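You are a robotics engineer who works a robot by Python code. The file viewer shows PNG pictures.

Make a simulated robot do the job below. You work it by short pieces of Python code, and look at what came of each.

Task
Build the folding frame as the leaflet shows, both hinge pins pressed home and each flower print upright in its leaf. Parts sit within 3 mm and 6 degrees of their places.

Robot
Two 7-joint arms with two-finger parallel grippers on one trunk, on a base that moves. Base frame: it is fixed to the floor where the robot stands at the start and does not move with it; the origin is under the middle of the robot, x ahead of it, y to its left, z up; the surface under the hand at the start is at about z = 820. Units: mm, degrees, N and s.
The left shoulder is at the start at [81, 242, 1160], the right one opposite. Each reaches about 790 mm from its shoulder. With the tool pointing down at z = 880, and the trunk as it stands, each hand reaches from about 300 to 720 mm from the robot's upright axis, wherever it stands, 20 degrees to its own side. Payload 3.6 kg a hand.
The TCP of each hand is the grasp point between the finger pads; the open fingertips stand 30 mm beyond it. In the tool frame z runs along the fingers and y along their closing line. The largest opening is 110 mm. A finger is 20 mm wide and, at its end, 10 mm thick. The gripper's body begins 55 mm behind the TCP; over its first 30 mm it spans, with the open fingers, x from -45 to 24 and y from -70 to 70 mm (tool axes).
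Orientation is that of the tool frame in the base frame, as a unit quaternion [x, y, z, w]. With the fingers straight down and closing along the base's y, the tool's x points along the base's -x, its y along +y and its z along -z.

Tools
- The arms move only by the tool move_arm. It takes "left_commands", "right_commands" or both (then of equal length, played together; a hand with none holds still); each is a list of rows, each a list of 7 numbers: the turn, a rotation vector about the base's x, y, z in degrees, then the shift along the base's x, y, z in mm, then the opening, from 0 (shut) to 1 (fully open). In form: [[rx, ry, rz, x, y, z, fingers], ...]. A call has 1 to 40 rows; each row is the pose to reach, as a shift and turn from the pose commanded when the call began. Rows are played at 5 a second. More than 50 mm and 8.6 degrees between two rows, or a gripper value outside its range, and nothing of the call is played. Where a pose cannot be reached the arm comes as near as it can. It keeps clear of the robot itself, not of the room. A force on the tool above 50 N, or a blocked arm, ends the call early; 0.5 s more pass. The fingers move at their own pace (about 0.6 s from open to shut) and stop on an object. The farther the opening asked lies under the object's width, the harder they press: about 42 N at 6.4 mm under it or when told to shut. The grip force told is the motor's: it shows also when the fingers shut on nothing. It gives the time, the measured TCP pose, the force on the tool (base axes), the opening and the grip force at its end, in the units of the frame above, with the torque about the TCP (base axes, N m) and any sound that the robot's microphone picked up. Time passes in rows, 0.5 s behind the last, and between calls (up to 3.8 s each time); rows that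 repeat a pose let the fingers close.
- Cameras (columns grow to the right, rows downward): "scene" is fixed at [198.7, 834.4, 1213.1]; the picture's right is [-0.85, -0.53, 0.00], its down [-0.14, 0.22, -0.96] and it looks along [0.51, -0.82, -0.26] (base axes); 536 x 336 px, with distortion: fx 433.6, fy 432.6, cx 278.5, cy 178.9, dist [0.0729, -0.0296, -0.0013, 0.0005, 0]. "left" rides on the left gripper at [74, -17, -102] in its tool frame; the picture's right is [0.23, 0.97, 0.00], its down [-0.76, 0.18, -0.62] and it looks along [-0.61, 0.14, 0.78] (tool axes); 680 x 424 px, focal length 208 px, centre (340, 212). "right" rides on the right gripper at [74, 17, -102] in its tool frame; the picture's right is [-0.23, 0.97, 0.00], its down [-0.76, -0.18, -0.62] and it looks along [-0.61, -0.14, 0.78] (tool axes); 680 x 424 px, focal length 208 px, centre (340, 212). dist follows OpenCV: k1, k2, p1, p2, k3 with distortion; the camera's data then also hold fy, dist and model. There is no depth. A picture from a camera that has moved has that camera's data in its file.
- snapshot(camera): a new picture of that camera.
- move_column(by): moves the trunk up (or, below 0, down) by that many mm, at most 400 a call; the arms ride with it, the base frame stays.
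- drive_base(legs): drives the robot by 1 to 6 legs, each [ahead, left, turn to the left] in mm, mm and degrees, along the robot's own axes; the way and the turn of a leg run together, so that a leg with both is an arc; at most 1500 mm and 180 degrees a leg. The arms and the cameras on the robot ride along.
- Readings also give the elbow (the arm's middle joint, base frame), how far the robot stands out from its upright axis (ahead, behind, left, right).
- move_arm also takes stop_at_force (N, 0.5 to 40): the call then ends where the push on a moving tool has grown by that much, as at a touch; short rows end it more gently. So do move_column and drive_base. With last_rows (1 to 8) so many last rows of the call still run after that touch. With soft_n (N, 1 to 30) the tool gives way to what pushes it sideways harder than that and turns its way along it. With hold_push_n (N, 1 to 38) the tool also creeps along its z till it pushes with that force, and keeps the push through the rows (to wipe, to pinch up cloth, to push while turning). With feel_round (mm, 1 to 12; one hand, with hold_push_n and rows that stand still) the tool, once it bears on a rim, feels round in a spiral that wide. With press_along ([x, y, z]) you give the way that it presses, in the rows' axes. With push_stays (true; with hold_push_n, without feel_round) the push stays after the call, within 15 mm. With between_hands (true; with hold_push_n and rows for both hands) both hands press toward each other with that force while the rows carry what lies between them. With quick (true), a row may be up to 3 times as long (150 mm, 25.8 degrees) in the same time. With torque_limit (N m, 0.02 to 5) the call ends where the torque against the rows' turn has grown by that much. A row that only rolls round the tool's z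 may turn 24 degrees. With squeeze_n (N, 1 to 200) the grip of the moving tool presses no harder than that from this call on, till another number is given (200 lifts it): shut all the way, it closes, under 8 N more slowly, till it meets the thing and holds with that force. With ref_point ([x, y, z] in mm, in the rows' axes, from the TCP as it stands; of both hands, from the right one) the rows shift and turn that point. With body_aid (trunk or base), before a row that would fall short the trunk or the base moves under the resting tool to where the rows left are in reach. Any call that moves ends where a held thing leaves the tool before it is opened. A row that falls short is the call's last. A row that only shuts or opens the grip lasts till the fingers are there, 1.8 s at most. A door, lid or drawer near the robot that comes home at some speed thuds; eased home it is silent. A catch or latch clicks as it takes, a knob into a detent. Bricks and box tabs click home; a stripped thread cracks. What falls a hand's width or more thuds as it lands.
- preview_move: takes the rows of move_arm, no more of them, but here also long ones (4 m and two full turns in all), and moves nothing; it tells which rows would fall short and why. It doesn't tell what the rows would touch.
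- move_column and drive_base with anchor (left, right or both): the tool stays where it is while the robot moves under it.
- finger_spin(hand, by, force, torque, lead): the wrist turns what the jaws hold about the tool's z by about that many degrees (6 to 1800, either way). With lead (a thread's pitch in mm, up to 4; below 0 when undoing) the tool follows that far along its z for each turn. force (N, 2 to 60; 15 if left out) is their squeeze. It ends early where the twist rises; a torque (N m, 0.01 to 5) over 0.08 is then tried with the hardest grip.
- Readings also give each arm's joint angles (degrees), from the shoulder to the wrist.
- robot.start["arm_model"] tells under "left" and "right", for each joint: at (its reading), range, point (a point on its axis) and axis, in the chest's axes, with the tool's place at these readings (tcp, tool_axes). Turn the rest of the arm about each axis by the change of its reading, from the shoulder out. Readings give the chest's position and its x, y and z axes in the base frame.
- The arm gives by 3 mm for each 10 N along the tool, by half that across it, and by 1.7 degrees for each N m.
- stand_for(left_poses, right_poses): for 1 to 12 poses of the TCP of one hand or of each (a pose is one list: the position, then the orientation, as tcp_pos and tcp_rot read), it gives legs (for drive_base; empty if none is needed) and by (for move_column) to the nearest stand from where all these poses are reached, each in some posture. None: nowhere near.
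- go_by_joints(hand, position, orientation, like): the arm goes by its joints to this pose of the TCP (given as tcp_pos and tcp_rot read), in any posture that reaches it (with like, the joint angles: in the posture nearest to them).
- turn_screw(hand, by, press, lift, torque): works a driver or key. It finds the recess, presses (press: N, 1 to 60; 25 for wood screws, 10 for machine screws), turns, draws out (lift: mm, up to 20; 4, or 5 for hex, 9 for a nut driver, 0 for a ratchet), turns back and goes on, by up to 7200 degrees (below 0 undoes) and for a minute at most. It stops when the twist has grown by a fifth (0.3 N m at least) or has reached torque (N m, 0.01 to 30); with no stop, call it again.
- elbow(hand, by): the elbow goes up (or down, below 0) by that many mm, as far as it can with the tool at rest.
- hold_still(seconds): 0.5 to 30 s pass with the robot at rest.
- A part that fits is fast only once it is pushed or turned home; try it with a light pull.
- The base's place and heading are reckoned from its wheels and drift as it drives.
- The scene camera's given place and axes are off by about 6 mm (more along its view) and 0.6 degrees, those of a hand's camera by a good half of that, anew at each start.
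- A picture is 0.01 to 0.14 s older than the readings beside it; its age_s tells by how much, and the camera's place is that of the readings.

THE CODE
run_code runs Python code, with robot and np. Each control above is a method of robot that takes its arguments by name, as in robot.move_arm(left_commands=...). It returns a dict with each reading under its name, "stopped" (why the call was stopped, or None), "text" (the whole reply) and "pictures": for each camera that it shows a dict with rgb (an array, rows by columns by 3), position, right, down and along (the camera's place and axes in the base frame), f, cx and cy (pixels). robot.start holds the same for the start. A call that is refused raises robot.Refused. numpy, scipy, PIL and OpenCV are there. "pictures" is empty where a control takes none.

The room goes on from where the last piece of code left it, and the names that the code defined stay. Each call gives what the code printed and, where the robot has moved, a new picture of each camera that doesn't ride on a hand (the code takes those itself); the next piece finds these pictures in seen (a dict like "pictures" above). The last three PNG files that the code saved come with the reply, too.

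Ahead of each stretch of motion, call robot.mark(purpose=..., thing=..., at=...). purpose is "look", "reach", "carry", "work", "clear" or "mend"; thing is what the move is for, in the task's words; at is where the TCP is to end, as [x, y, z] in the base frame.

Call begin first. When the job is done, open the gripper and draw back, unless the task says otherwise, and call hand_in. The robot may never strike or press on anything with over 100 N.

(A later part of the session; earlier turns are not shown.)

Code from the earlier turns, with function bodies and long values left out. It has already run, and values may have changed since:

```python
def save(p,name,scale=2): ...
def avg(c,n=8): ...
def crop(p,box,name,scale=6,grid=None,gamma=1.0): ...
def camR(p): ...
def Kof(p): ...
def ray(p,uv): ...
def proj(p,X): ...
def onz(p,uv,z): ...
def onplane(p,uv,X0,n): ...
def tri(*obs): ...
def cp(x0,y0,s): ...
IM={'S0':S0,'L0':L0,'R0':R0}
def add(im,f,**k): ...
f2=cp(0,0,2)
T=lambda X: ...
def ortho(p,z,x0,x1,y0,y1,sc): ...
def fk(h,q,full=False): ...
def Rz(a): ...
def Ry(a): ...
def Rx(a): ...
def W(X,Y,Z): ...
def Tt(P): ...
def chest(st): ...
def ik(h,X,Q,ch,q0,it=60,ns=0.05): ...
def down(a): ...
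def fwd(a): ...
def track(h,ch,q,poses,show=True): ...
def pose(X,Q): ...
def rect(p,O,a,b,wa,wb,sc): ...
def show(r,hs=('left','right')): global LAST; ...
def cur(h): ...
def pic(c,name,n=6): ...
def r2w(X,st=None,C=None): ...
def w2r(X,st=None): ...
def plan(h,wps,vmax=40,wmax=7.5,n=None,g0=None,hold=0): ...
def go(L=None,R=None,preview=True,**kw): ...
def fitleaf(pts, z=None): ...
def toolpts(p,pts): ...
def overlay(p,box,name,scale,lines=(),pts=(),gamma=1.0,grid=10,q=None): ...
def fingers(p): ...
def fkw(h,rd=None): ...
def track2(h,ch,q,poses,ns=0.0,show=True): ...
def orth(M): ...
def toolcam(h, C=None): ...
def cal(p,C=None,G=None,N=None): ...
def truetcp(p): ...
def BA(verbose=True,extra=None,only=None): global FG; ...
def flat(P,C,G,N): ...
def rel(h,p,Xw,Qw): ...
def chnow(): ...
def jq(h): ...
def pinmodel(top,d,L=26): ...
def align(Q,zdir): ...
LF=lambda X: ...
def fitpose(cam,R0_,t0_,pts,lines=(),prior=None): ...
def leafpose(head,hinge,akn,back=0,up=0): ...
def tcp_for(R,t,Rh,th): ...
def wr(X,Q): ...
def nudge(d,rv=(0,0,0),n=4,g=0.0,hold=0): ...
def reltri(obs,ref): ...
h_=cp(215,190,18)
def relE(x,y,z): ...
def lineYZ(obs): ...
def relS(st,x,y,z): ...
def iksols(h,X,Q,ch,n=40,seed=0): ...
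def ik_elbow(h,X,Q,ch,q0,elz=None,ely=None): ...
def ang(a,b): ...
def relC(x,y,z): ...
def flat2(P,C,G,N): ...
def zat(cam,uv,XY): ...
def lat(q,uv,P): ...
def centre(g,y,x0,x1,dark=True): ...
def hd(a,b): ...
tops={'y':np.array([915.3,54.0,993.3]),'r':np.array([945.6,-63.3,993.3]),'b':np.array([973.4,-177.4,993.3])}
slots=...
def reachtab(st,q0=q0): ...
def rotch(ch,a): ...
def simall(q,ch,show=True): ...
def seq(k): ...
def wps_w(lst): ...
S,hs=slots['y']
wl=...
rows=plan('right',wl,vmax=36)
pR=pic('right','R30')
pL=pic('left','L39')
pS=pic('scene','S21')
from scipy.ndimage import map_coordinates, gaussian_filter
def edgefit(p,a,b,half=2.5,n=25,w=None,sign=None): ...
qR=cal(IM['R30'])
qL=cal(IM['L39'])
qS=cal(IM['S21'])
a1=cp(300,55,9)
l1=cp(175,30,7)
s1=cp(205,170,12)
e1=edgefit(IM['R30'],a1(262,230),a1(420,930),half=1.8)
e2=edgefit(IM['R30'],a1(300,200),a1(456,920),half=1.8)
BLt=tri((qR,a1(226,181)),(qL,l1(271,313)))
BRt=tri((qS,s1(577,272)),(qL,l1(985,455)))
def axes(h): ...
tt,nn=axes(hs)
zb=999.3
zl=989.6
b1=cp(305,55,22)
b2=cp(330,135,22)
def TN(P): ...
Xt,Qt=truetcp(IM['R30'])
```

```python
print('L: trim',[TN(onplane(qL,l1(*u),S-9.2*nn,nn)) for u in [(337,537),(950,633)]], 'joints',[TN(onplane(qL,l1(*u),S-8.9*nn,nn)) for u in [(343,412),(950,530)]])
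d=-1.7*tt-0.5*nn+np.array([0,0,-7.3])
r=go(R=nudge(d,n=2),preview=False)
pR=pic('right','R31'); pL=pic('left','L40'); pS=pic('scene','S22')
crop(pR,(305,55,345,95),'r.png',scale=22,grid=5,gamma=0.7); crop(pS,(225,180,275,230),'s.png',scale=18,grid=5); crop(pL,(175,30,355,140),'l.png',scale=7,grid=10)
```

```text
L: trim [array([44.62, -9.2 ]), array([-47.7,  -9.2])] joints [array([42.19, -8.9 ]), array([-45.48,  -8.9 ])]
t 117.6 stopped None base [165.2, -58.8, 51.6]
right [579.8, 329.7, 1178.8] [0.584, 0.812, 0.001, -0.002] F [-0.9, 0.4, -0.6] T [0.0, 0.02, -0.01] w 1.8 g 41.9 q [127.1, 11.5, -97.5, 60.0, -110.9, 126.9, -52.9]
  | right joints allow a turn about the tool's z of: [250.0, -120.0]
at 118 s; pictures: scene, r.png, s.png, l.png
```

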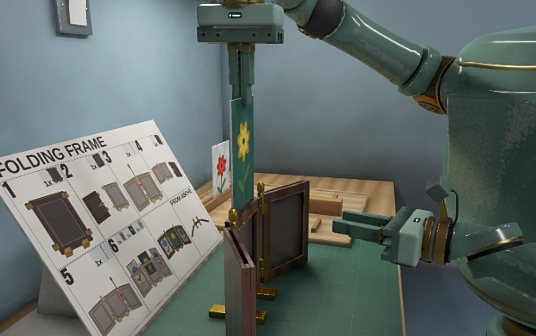

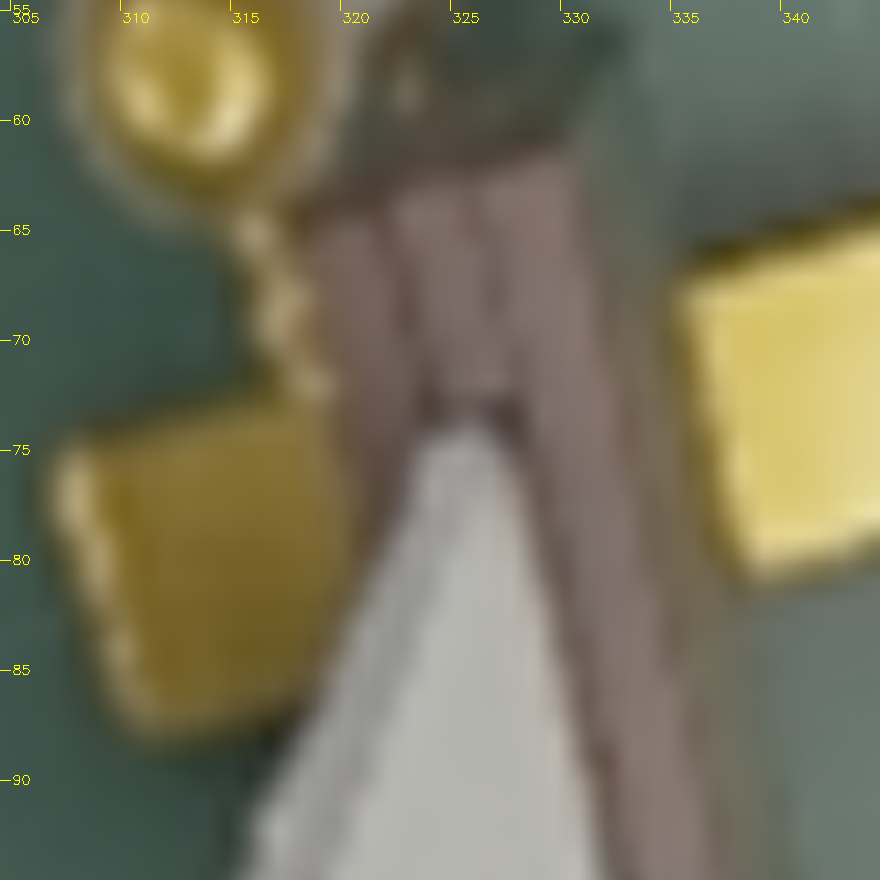

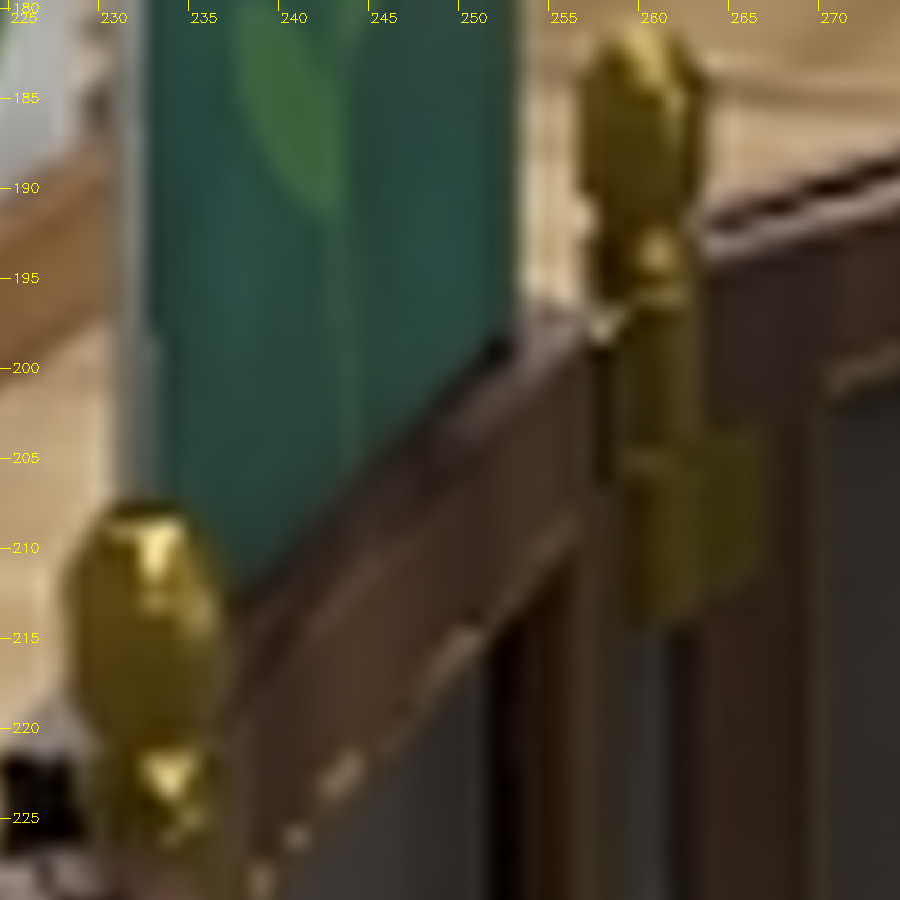

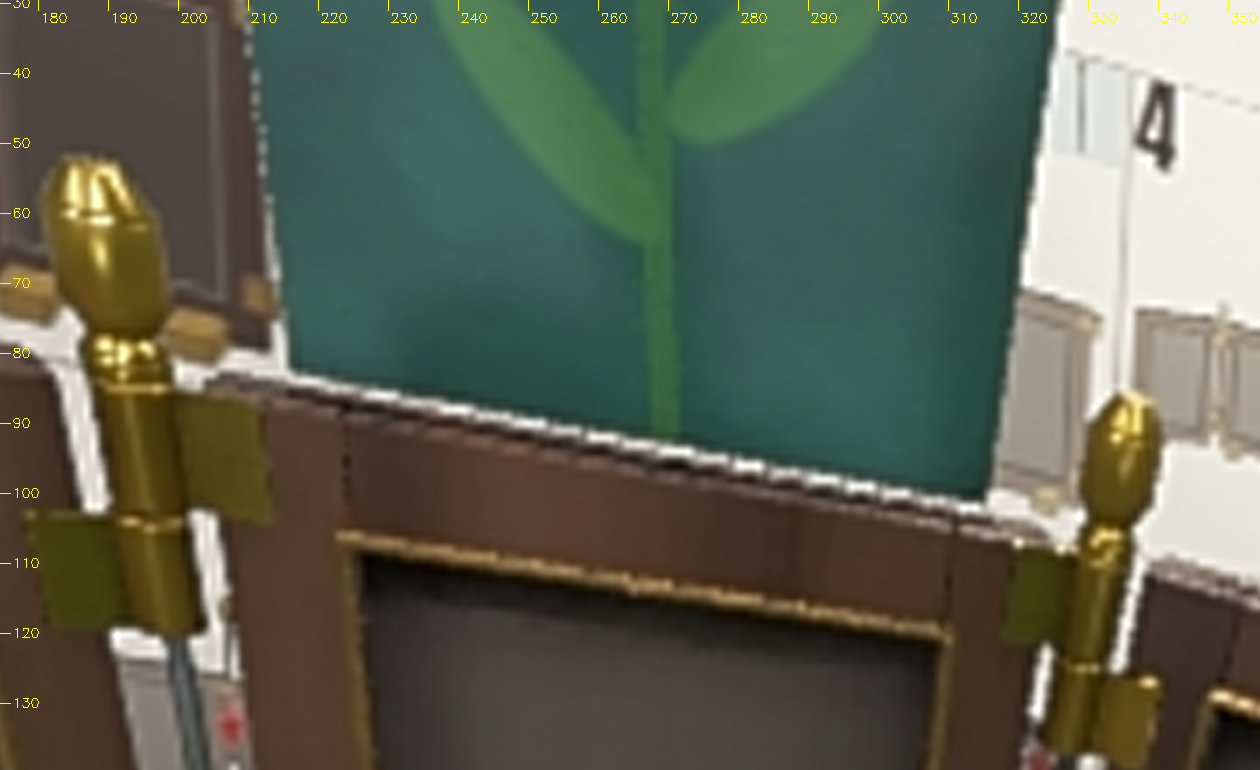

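```python
X0=cur('right')[0]
robot.mark(purpose='carry',thing='yellow flower print',at=[float(X0[0]),float(X0[1]),float(X0[2]-158)])
ds=[2,4.5,8]+list(np.linspace(13,153,29))+[156,157.5]
rows=[[0,0,0,0,0,-float(v),0.0] for v in ds]
r=go(R=rows,preview=False,stop_at_force=6)
pR=pic('right','R32'); pL=pic('left','L41'); pS=pic('scene','S23')
crop(pR,(270,40,410,260),'r.png',scale=5,grid=10); crop(pS,(205,160,285,250),'s.png',scale=10,grid=10); crop(pL,(175,30,355,240),'l.png',scale=5,grid=10)
```

```text
t 124.7 stopped None base [165.2, -58.8, 51.6]
right [579.6, 330.7, 1021.2] [0.584, 0.812, 0.001, -0.002] F [0.7, 0.2, 0.0] T [-0.01, 0.01, -0.01] w 1.8 g 42.3 q [108.0, 17.9, -93.9, 75.7, -117.7, 110.2, -35.1]
  | right joints allow a turn about the tool's z of: [230.0, -140.0]
at 125 s; pictures: scene, r.png, s.png, l.png
```

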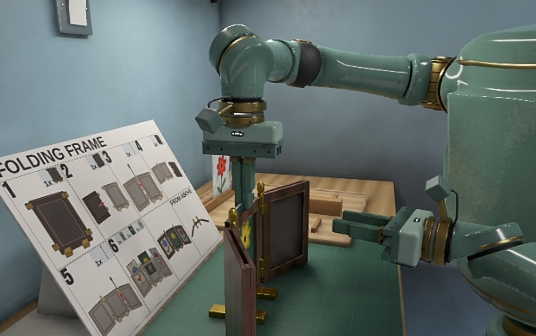

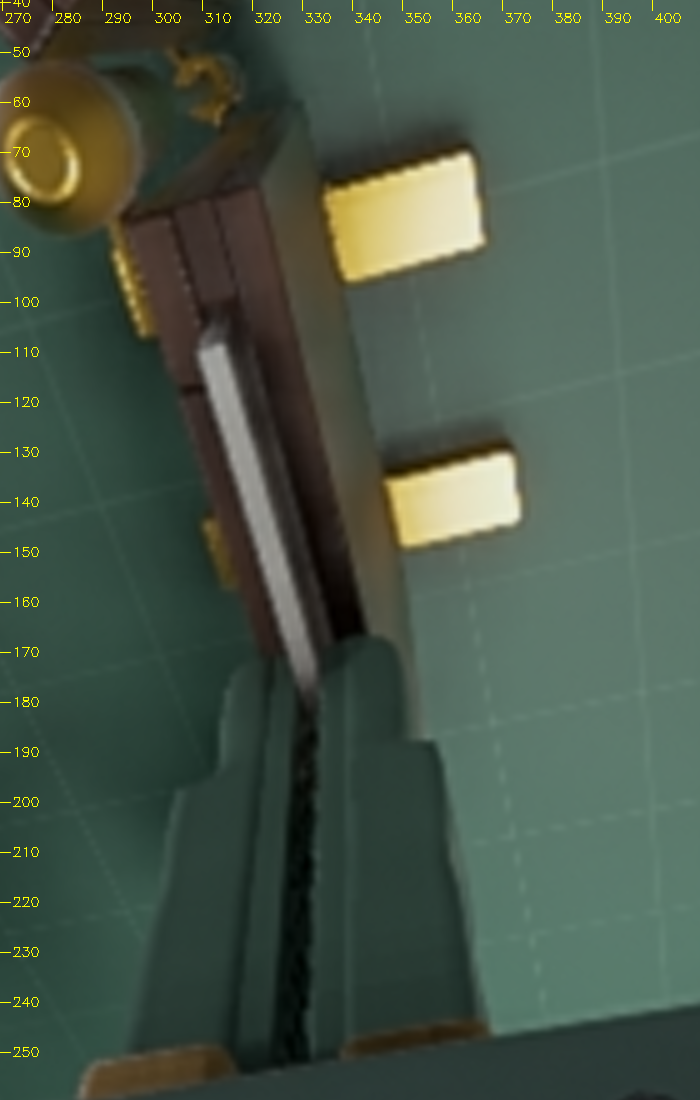

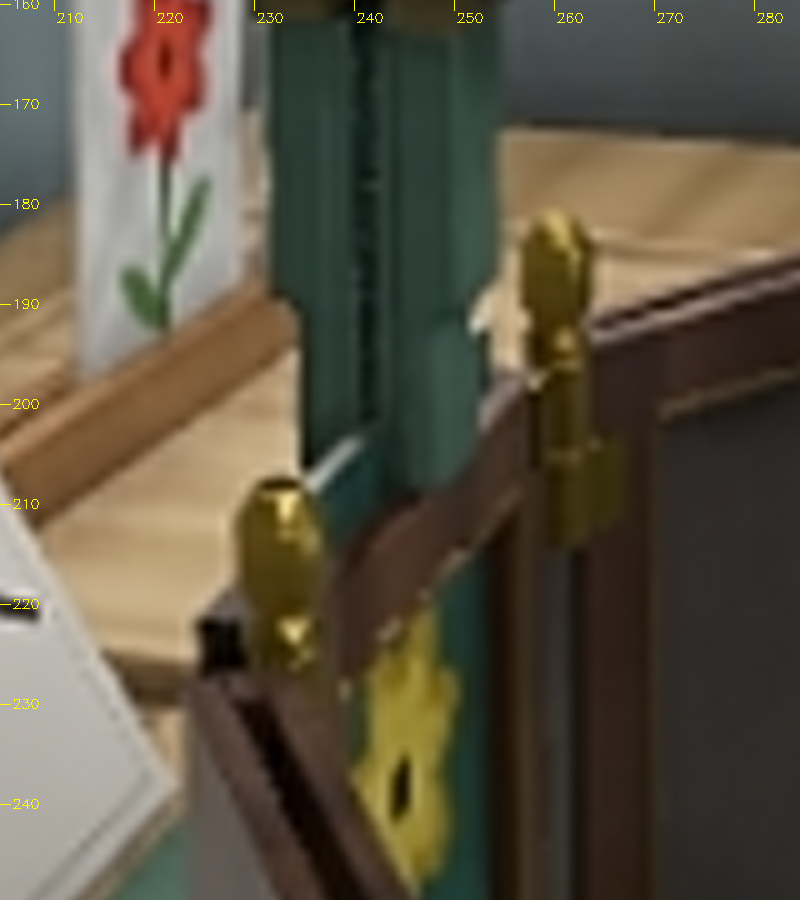

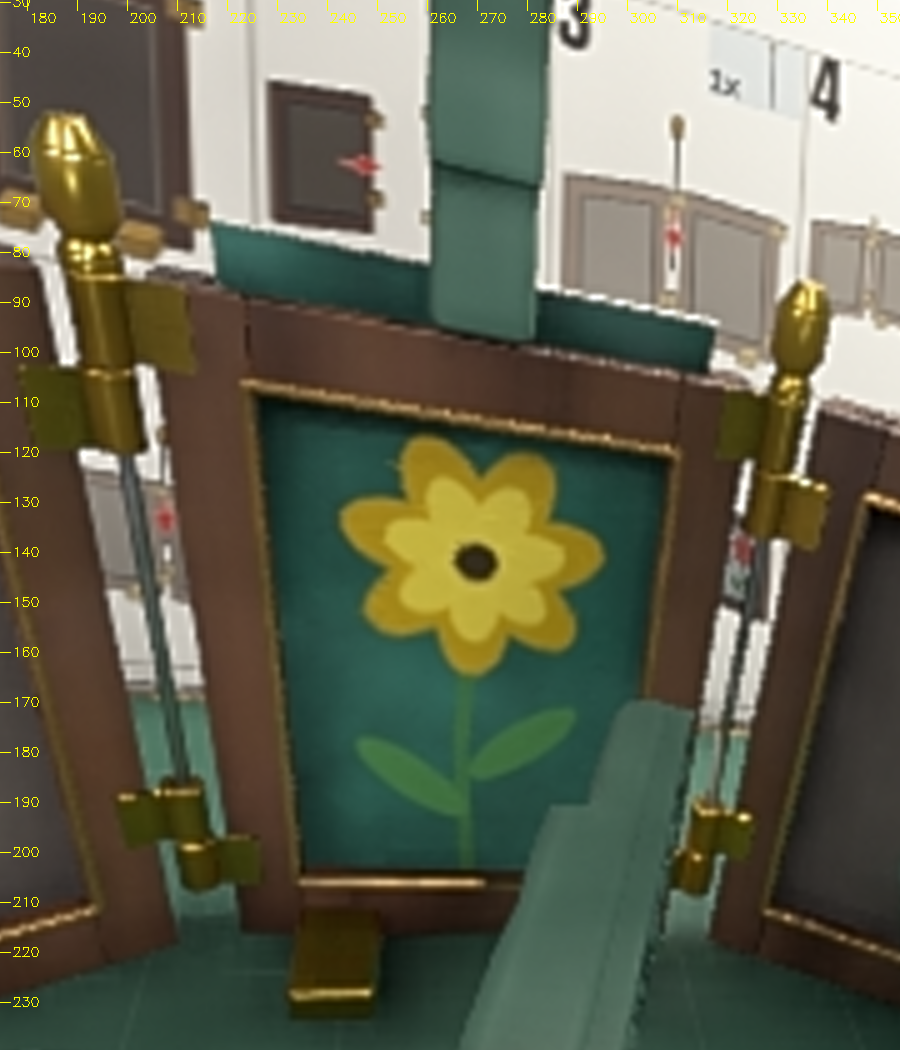

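```python
X0,Q0=cur('right')
robot.mark(purpose='clear',thing='yellow flower print',at=[float(X0[0]),float(X0[1]),float(X0[2]+45)])
g=26/110
rows=[[0,0,0,0,0,0,g],[0,0,0,0,0,0,g],[0,0,0,0,0,6,g],[0,0,0,0,0,22,g],[0,0,0,1,-1,40,g]]
r=go(R=rows,preview=False)
X0,Q0=cur('right')
Xp,Qp=wr(tops['r']+np.array([3.5,-1.0,53]),down(103.6))
wl=wps_w([(W(700,60,1080),down(107.5),None),(W(820,-270,1075),down(104.3),None)])+[(Xp,Qp,None)]
rows=plan('right',wl,vmax=42)
robot.mark(purpose='reach',thing='red flower print',at=[float(Xp[0]),float(Xp[1]),1013.0])
r=go(R=rows)
pR=pic('right','R33'); pL=pic('left','L42'); pS=pic('scene','S24')
crop(pR,(290,55,390,240),'r.png',scale=6,grid=10); crop(pS,(180,110,285,250),'s.png',scale=7,grid=10); crop(pL,(175,30,355,240),'l.png',scale=5,grid=10)
```

```text
t 126.4 stopped None base [165.2, -58.8, 51.6]
right [580.6, 329.7, 1060.9] [0.584, 0.812, 0.0, -0.001] F [-0.3, 0.1, -0.5] T [0.01, 0.02, -0.02] w 25.7 g 0.1 q [112.7, 17.3, -94.1, 73.6, -115.7, 114.1, -38.4]
  | right joints allow a turn about the tool's z of: [230.0, -130.0]
t 130.5 stopped None base [165.2, -58.8, 51.6]
right [946.5, -64.9, 1046.9] [0.621, 0.784, 0.0, -0.001] F [0.4, 0.2, 0.2] T [-0.02, 0.03, 0.0] w 25.7 g 0.1 q [124.4, 69.2, -112.7, 57.9, -122.1, 116.9, -103.5]
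  | right joints allow a turn about the tool's z of: [280.0, -70.0]
at 131 s; pictures: scene, r.png, s.png, l.png
```

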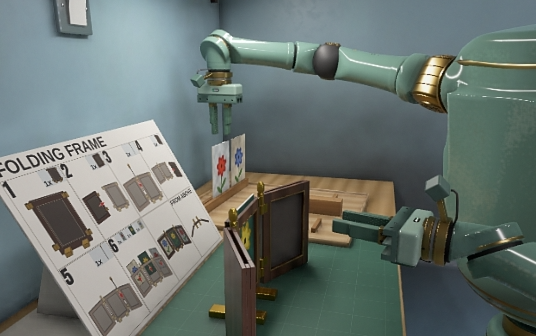

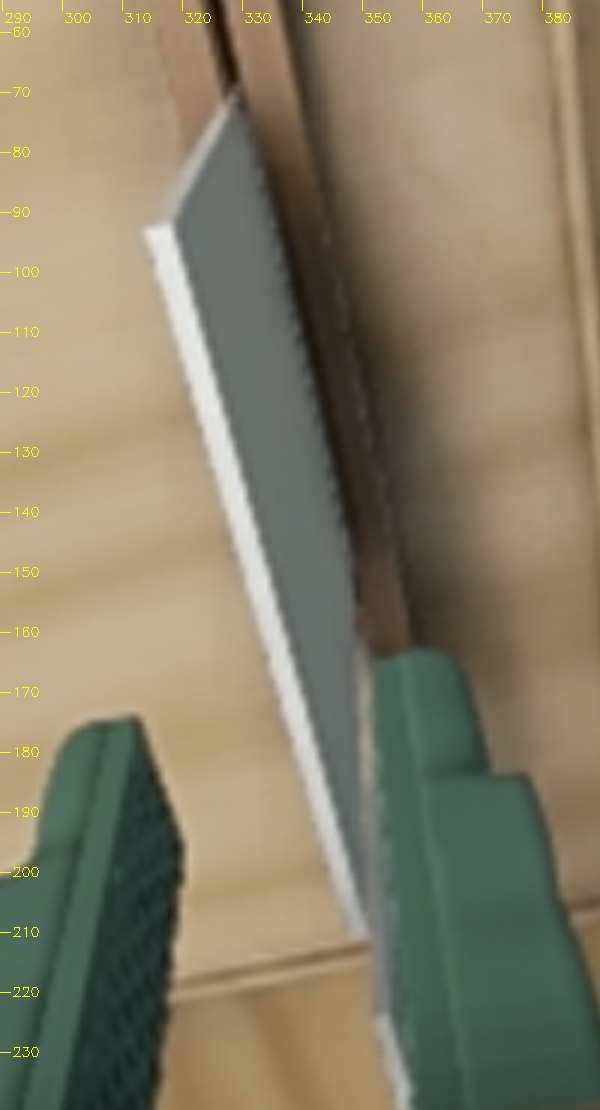

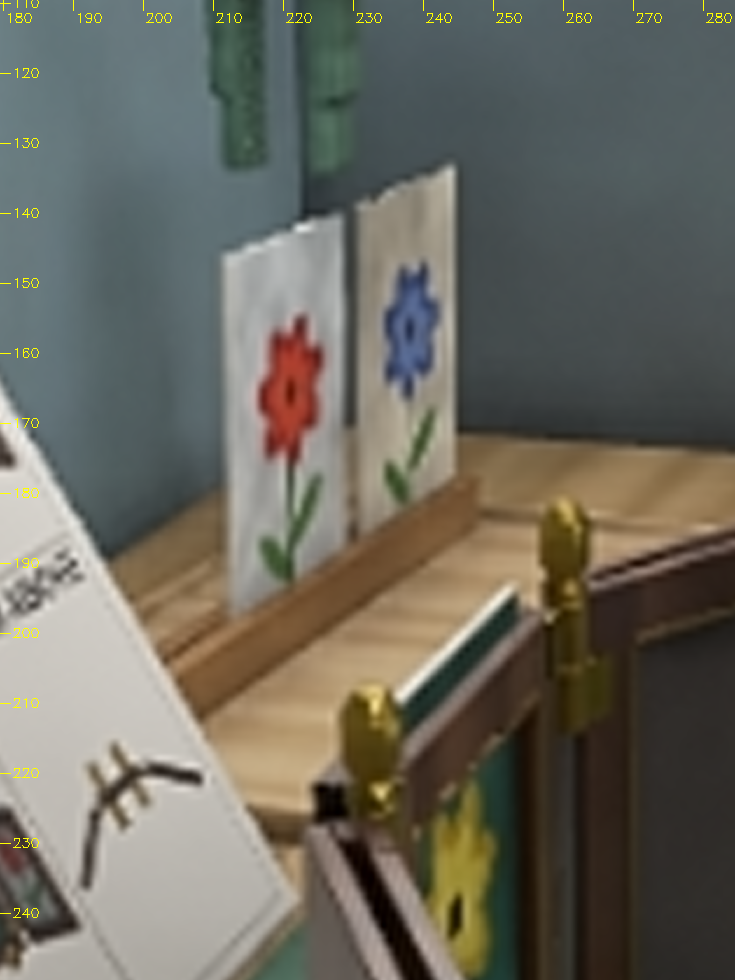

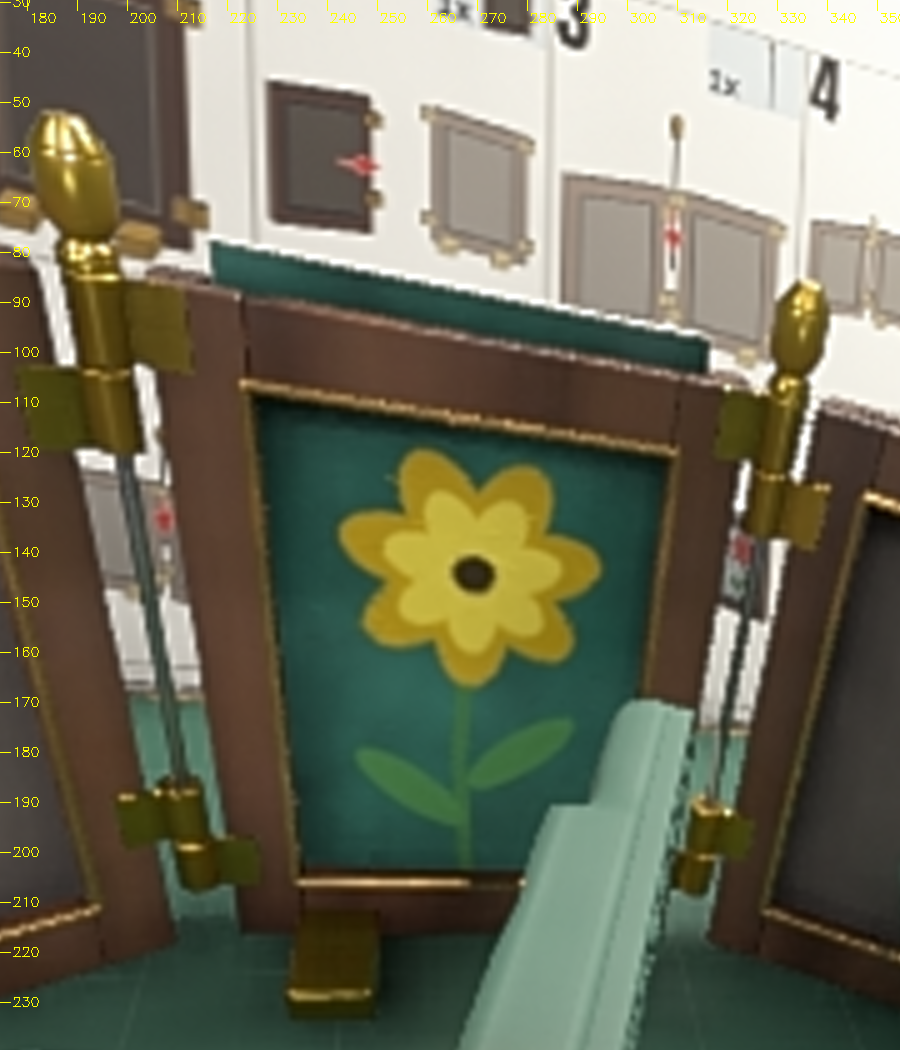

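```python
qR=cal(IM['R33']); a2=cp(290,55,6); Xt,Qt=truetcp(IM['R33']); print(Xt,r2w(cur('right')[0]))
for z in (992.5,993.3):
    A_,B_=onz(qR,a2(158,225),z),onz(qR,a2(359,937),z)
    print(z,Qt.T@(A_-Xt),Qt.T@(B_-Xt),np.linalg.norm(A_-B_),hd(B_,A_),(A_+B_)/2)
print(Qt.T@(onz(qR,a2(234,92),830)-Xt))
print(onz(qR,a2(381,1016),993.3), tops)
print(np.degrees(np.arctan2(Qt[1,0],Qt[0,0])))
```

```text
[ 949.1  -65.4 1047.2] [ 949.64  -65.07 1046.9 ]
992.5 [53.52 -0.2  54.81] [-48.52   1.51  54.6 ] 102.0599217993464 104.34879804588765 [948.97 -62.74 992.5 ]
993.3 [53.63 -0.1  54.01] [-47.89   1.61  53.8 ] 101.53164038677353 104.34879804588765 [948.98 -62.36 993.3 ]
[ 52.03   2.13 217.3 ]
[ 965.81 -128.33  993.3 ] {'y': array([915.3,  54. , 993.3]), 'r': array([945.6, -63.3, 993.3]), 'b': array([ 973.4, -177.4,  993.3])}
103.38788752627737
at 131 s; pictures: none, as the robot has not moved
```

```python
def pick(d,yaw,thing):
    X0=cur('right')[0]
    robot.mark(purpose='reach',thing=thing,at=[float(v) for v in X0+d])
    rows=[[0,0,yaw*0.6,d[0]*0.6,d[1]*0.6,d[2]*0.22,0.22],[0,0,yaw,d[0],d[1],d[2]*0.57,0.19],[0,0,yaw,d[0],d[1],d[2]*0.87,0.16],[0,0,yaw,*d,0.15],[0,0,yaw,*d,0.15],[0,0,yaw,*d,0.0]]
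    return go(R=[[float(v) for v in w] for w in rows],preview=False)
r=pick(Qt@np.array([2.7,0.75,34.0]),0.9,'red flower print')
pR=pic('right','R34')
w=r['right_gripper_width']; F=np.linalg.norm(r['right_force'])
if 1.0<w<3.5 and F<5:
    X0,Q0=cur('right'); S,hs=slots['r']
    wl=[(X0+[0,0,25],Q0,None),(X0+[0,0,48],Q0,None)]+wps_w([(W(825,-325,1122),down(101),None),(W(725,-180,1188),down(91),None),(W(645,-45,1205),down(81),None),(np.r_[S[:2],1195]+np.array([2,-3,0]),down(hs),None),(np.r_[S[:2],1182],down(hs),None)])
    rows=plan('right',wl,vmax=36)
    robot.mark(purpose='carry',thing='red flower print',at=[float(wl[-1][0][0]),float(wl[-1][0][1]),1021.0])
    r=go(R=rows)
    pR=pic('right','R35'); pL=pic('left','L43'); pS=pic('scene','S25')
    crop(pR,(305,55,365,175),'r.png',scale=10,grid=5,gamma=0.7); crop(pS,(245,160,325,220),'s.png',scale=12,grid=10); crop(pL,(320,60,470,170),'l.png',scale=8,grid=10)
```

```text
t 132.1 stopped None base [165.2, -58.8, 51.6]
right [946.5, -63.8, 1012.2] [0.614, 0.789, -0.001, -0.001] F [0.9, -0.4, 0.5] T [0.03, -0.11, -0.06] w 1.8 g 41.8 q [118.8, 70.1, -111.0, 59.4, -118.9, 110.7, -100.4]
  | right joints allow a turn about the tool's z of: [280.0, -70.0]
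t 136.6 stopped None base [165.2, -58.8, 51.6]
right [588.2, 195.3, 1181.7] [0.773, 0.634, 0.002, 0.002] F [-0.2, -0.4, -0.9] T [-0.04, -0.02, -0.01] w 1.7 g 41.9 q [123.0, 36.9, -82.2, 97.2, -121.5, 139.2, -15.6]
  | right joints allow a turn about the tool's z of: [200.0, -160.0]
at 137 s; pictures: scene, r.png, s.png, l.png
```

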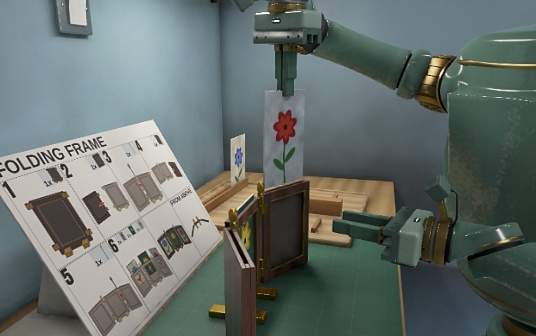

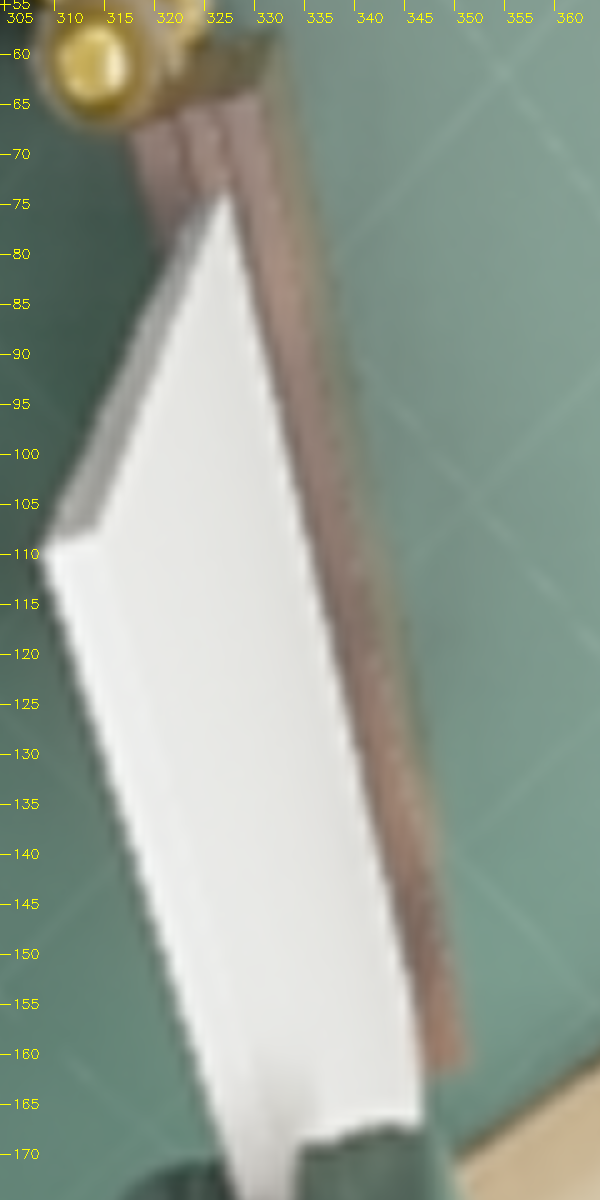

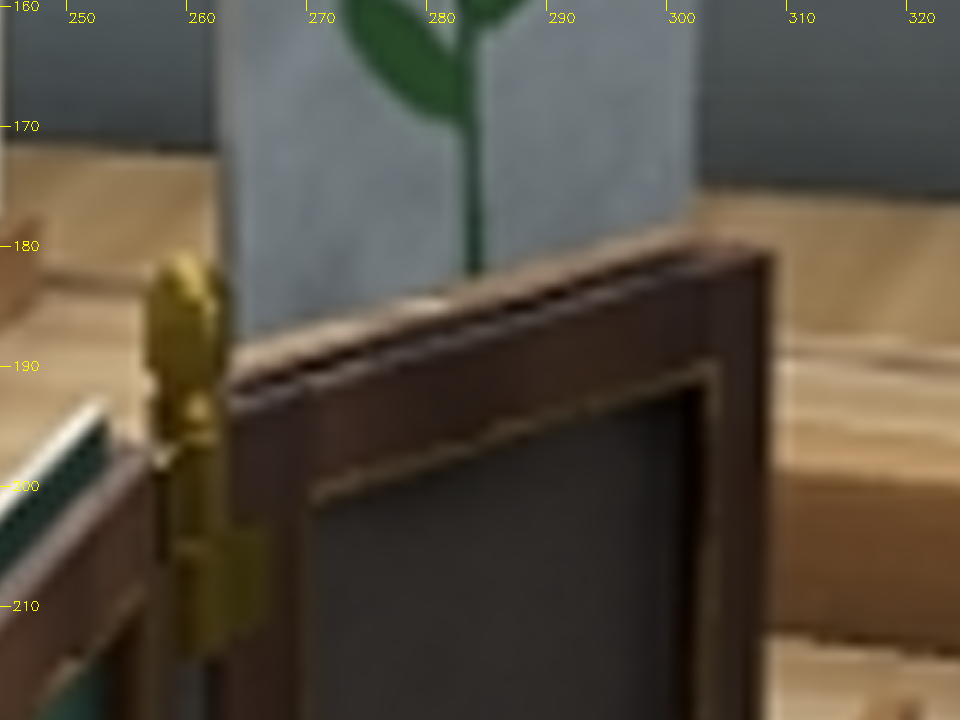

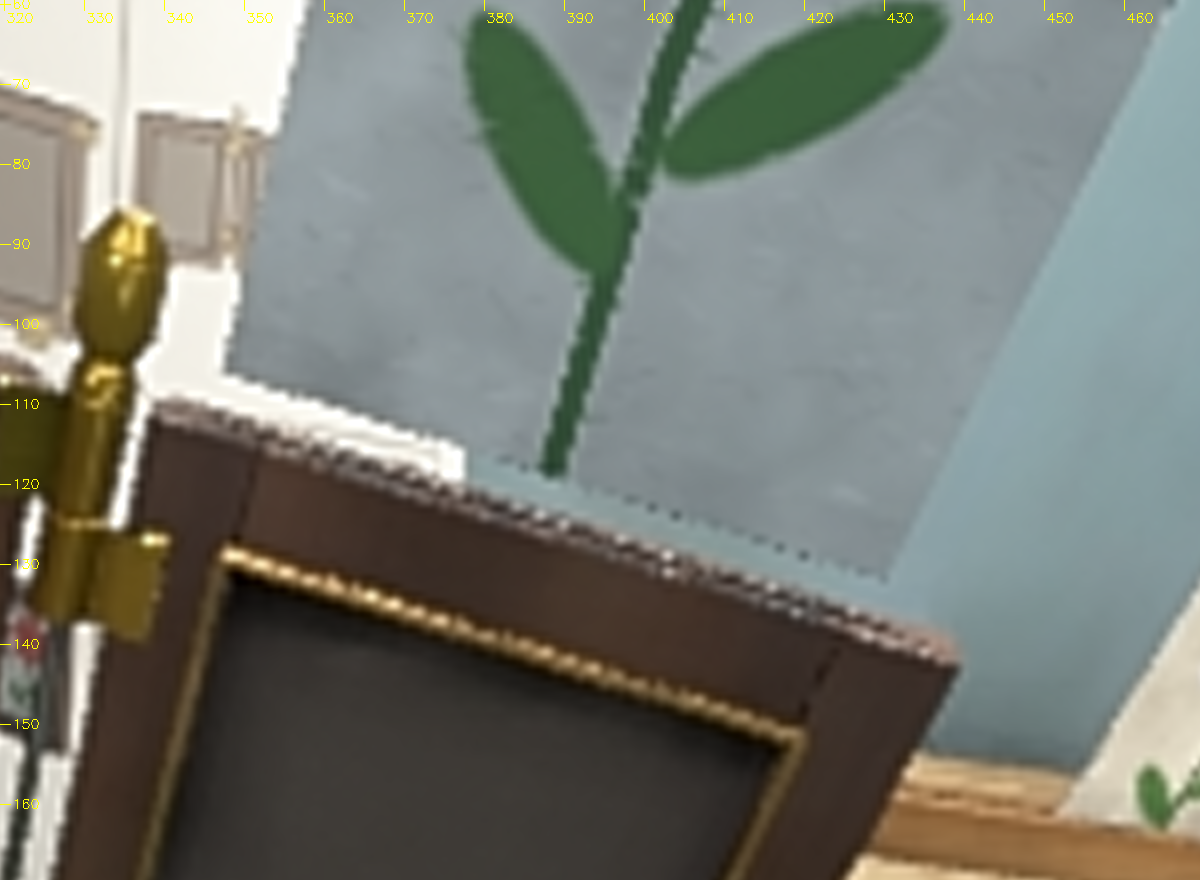

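```python
print(wl[-1][0], cur('right')[0])
qR=cal(IM['R35']); qL=cal(IM['L43']); qS=cal(IM['S25']); tt,nn=axes(hs)
a1=cp(305,55,10); l1=cp(320,60,8); s1=cp(245,160,12)
e1=edgefit(IM['R35'],a1(240,250),a1(415,1000),half=1.8); e2=edgefit(IM['R35'],a1(282,200),a1(465,1030),half=1.8,w=(-1,1,0))
print(e1,e2)
for nm,u in [('BL',(223,373)),('BR',(888,582))]:
    P=onplane(qL,l1(*u),S-1.5*nn,nn); print('L print',nm,TN(P),P[2].round(1))
for nm,u in [('trimL',(224,552)),('trimR',(803,735)),('jointL',(259,455)),('jointR',(836,648)),('edgeL',(151,420)),('edgeR',(962,665))]:
    P=onplane(qL,l1(*u),S-7.9*nn,nn); print('L',nm,TN(P),P[2].round(1))
zb=994.8
print('print back edge',TN(onz(qR,e1[0],zb)),TN(onz(qR,e1[1],zb)))
print('leaf back edge',TN(onz(qR,e2[0],zl)),TN(onz(qR,e2[1],zl)))
print('leaf end',[TN(onz(qR,a1(*u),zl)) for u in [(130,130),(259,88),(476,1068)]])
print('print near',[TN(onz(qR,a1(*u),zb)) for u in [(198,197),(231,190)]])
crop(IM['R35'],(305,55,345,95),'r.png',scale=22,grid=5,gamma=0.7)
# same numbers for the yellow print just before it went in
q31=cal(IM['R31']); S_,h_=slots['y']; t_,n_=axes(h_)
f1=edgefit(IM['R31'],(328.4,80.2),(346.1,157.9),half=1.8); f2=edgefit(IM['R31'],(333.2,77),(350.7,157),half=1.8,w=(-1,1,0))
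print([((onz(q31,u,992)-S_)@n_).round(2) for u in f1[:2]],[((onz(q31,u,zl)-S_)@n_).round(2) for u in f2[:2]],f1,f2)
```

```text
[ 588.56  192.06 1182.  ] [ 588.2  195.3 1181.7]
Traceback (most recent call last):
  File "code113", line 4, in <module>
    e1=edgefit(IM['R35'],a1(240,250),a1(415,1000),half=1.8); e2=edgefit(IM['R35'],a1(282,200),a1(465,1030),half=1.8,w=(-1,1,0))
                                                                ~~~~~~~^^^^^^^^^^^^^^^^^^^^^^^^^^^^^^^^^^^^^^^^^^^^^^^^^^^^^^^^
  File "code106", line 14, in edgefit
    pts=np.array(pts); k=np.polyfit(pts[:,0],pts[:,1],1)
                                    ~~~^^^^^
IndexError: too many indices for array: array is 1-dimensional, but 2 were indexed
at 137 s; pictures: none, as the robot has not moved
```

```python
e1=edgefit(IM['R35'],a1(240,250),a1(415,1000),half=1.8); e2=edgefit(IM['R35'],a1(282,200),a1(465,1030),half=1.8,w=(1,-1,0))
print(e1,e2)
for nm,u in [('BL',(223,373)),('BR',(888,582))]:
    P=onplane(qL,l1(*u),S-1.5*nn,nn); print('L print',nm,TN(P),P[2].round(1))
for nm,u in [('trimL',(224,552)),('trimR',(803,735)),('jointL',(259,455)),('jointR',(836,648)),('edgeL',(151,420)),('edgeR',(962,665))]:
    P=onplane(qL,l1(*u),S-7.9*nn,nn); print('L',nm,TN(P),P[2].round(1))
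zb=994.8
print('print back edge',TN(onz(qR,e1[0],zb)),TN(onz(qR,e1[1],zb)))
print('leaf back edge',TN(onz(qR,e2[0],zl)),TN(onz(qR,e2[1],zl)))
print('leaf end',[TN(onz(qR,a1(*u),zl)) for u in [(130,130),(259,88),(476,1068)]])
print('print near',[TN(onz(qR,a1(*u),zb)) for u in [(198,197),(231,190)]])
crop(IM['R35'],(305,55,345,95),'r.png',scale=22,grid=5,gamma=0.7)
q31=cal(IM['R31']); S_,h_=slots['y']; t_,n_=axes(h_)
f1=edgefit(IM['R31'],(328.4,80.2),(346.1,157.9),half=1.8); f2=edgefit(IM['R31'],(333.2,77),(350.7,157),half=1.8,w=(1,-1,0)); f3=edgefit(IM['R31'],(333.2,77),(350.7,157),half=1.8)
print([((onz(q31,u,992)-S_)@n_).round(2) for u in f1[:2]],[((onz(q31,u,zl)-S_)@n_).round(2) for u in f2[:2]],[((onz(q31,u,zl)-S_)@n_).round(2) for u in f3[:2]],f1,f2)
e3=edgefit(IM['R35'],a1(282,200),a1(465,1030),half=1.8); print(e3,TN(onz(qR,e3[0],zl)),TN(onz(qR,e3[1],zl)))
```

```text
(array([328.5 ,  79.56]), array([345.68, 154.64]), np.float64(0.0965303077107905)) (array([333.25,  74.44]), array([351.32, 157.49]), np.float64(0.2091952113241848))
L print BL [52.34 -1.5 ] 995.7
L print BR [-49.54  -1.5 ] 995.6
L trimL [44.8 -7.9] 973.1
L trimR [-46.93  -7.9 ] 973.4
L jointL [43.21 -7.9 ] 987.8
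L jointR [-45.69  -7.9 ] 986.4
L edgeL [60.16 -7.9 ] 987.9
L edgeR [-62.98  -7.9 ] 989.4
print back edge [47.12 -0.42] [-48.24  -0.45]
leaf back edge [50.29  6.08] [-56.82   6.52]
leaf end [array([ 60.99, -10.01]), array([61.39,  5.61]), array([-63.2 ,   6.52])]
print near [array([53.28, -3.74]), array([53.05,  0.17])]
[np.float64(-0.82), np.float64(-1.17)] [np.float64(5.86), np.float64(6.31)] [np.float64(4.94), np.float64(5.4)] (array([328.69,  80.13]), array([346.18, 157.88]), np.float64(0.07518059316437005)) (array([333.93,  76.84]), array([351.28, 156.87]), np.float64(0.16411746016268175))
(array([332.91,  74.52]), array([350.79, 157.61]), np.float64(0.2919793996435444)) [50.31  5.67] [-56.82   5.71]
at 137 s; pictures: r.png
```

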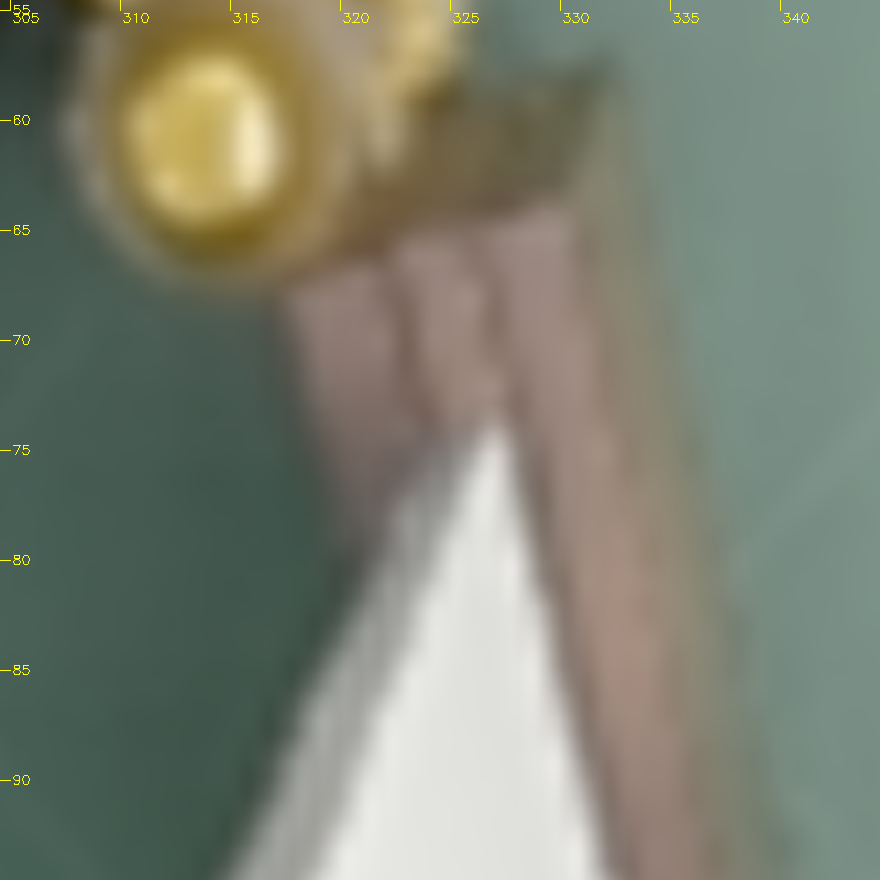

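```python
b1=cp(305,55,22); print([TN(onz(qR,b1(*u),zl)) for u in [(405,340),(493,340)]],[TN(onz(qR,b1(*u),995.3)) for u in [(430,437),(505,422)]])
d=-2.5*tt-0.1*nn+np.array([0,0,-3.8])
r=go(R=nudge(d,n=2),preview=False)
pR=pic('right','R36'); pL=pic('left','L44'); pS=pic('scene','S26')
crop(pR,(305,55,345,95),'r.png',scale=22,grid=5,gamma=0.7); crop(pS,(245,160,325,220),'s.png',scale=12,grid=10); crop(pL,(320,60,470,170),'l.png',scale=8,grid=10)
qR=cal(pR)
e1=edgefit(pR,a1(240,250),a1(415,1000),half=1.8); e2=edgefit(pR,a1(282,200),a1(465,1030),half=1.8,w=(1,-1,0))
print('print back edge',TN(onz(qR,e1[0],991.8)),TN(onz(qR,e1[1],991.8)))
print('leaf back edge',TN(onz(qR,e2[0],zl)),TN(onz(qR,e2[1],zl)))
```

```text
[array([57.3 , -4.57]), array([56.23, -0.02])] [array([53.27, -4.06]), array([52.99, -0.04])]
t 137.3 stopped None base [165.2, -58.8, 51.6]
right [586.9, 190.2, 1179.3] [0.772, 0.635, 0.004, 0.001] F [-0.8, -0.6, 0.2] T [-0.01, 0.03, -0.02] w 1.7 g 42.2 q [122.4, 37.6, -81.9, 98.5, -121.4, 138.9, -14.8]
  | right joints allow a turn about the tool's z of: [200.0, -160.0]
print back edge [43.42 -0.4 ] [-51.68  -0.2 ]
leaf back edge [46.84  6.1 ] [-58.89   6.89]
at 137 s; pictures: scene, r.png, s.png, l.png
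```

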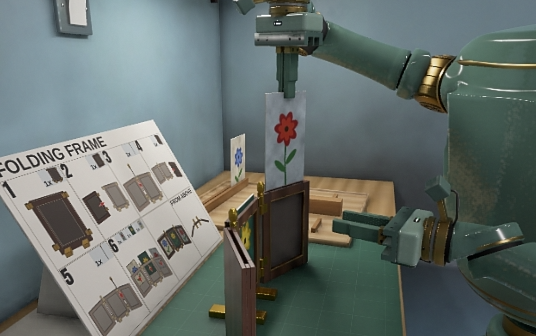

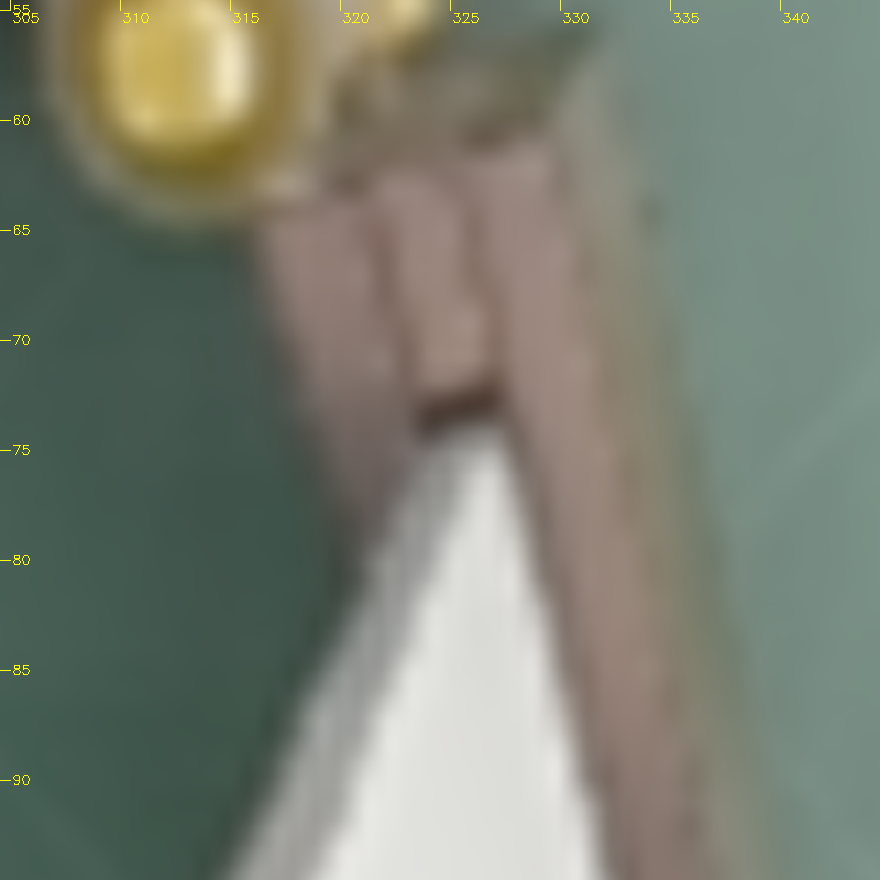

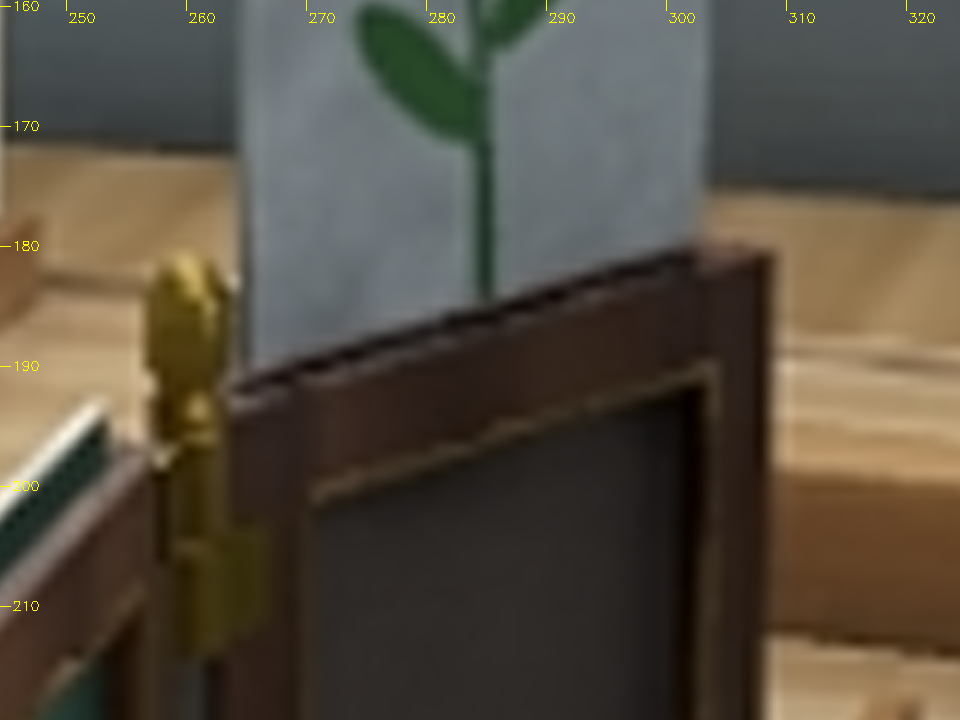

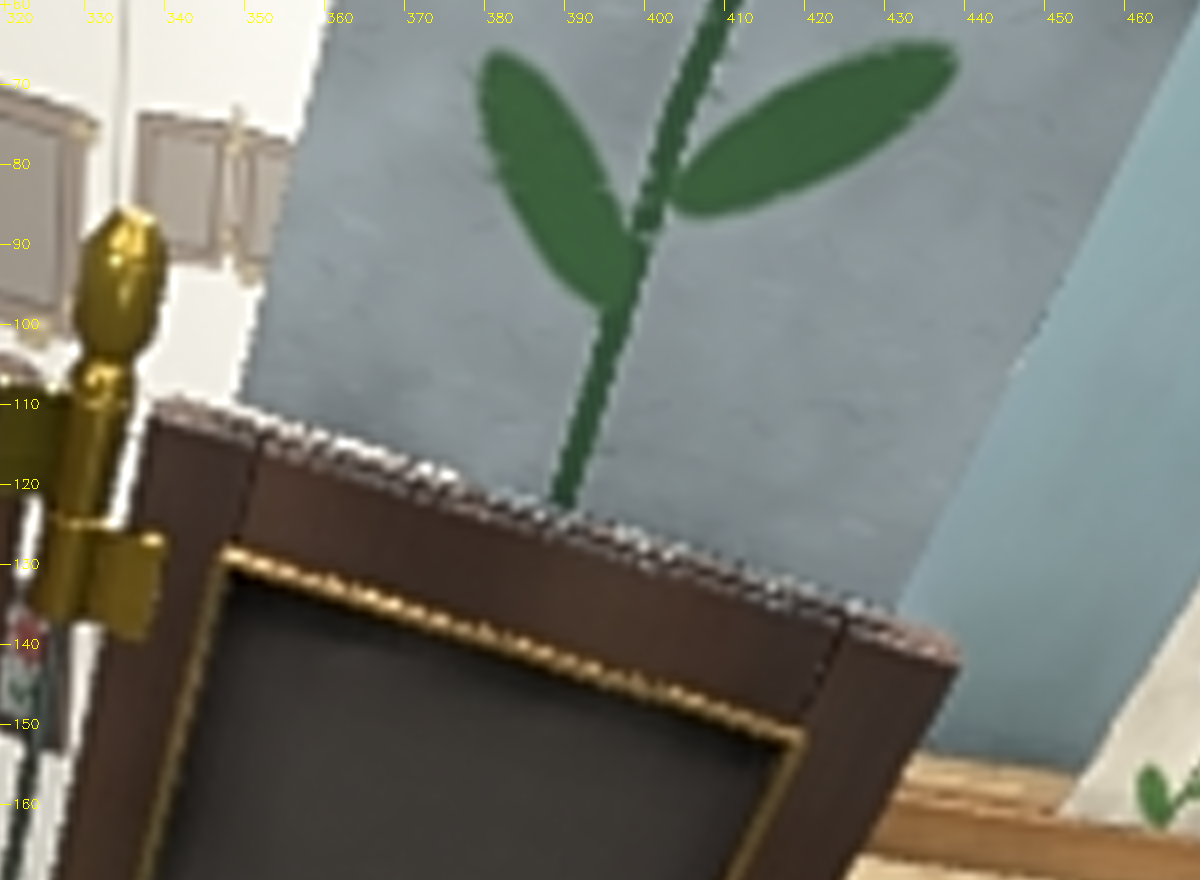

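```python
def insert(d0,depth,thing):
    X0=cur('right')[0]
    robot.mark(purpose='carry',thing=thing,at=[float(X0[0]+d0[0]),float(X0[1]+d0[1]),float(X0[2]-depth)])
    ds=[0.8,3,7]+list(np.linspace(12,depth-4.5,29))+[depth-1.5,depth]
    rows=[[0,0,0,float(d0[0]),float(d0[1]),-float(v),0.0] for v in ds]
    return go(R=rows,preview=True,stop_at_force=6)
r=insert(0.3*tt-0.2*nn,156.8,'red flower print')
pR=pic('right','R37'); pL=pic('left','L45'); pS=pic('scene','S27')
crop(pR,(270,40,410,260),'r.png',scale=5,grid=10); crop(pS,(245,150,325,290),'s.png',scale=7,grid=10); crop(pL,(300,60,470,250),'l.png',scale=6,grid=10)
```

```text
t 144.5 stopped None base [165.2, -58.8, 51.6]
right [586.5, 192.9, 1022.2] [0.772, 0.635, 0.004, 0.001] F [-0.5, 0.0, -0.5] T [-0.01, 0.03, -0.04] w 1.7 g 42.3 q [101.1, 42.2, -81.2, 111.3, -128.2, 122.3, 0.0]
  | right joints allow a turn about the tool's z of: [190.0, -180.0]
at 145 s; pictures: scene, r.png, s.png, l.png
```

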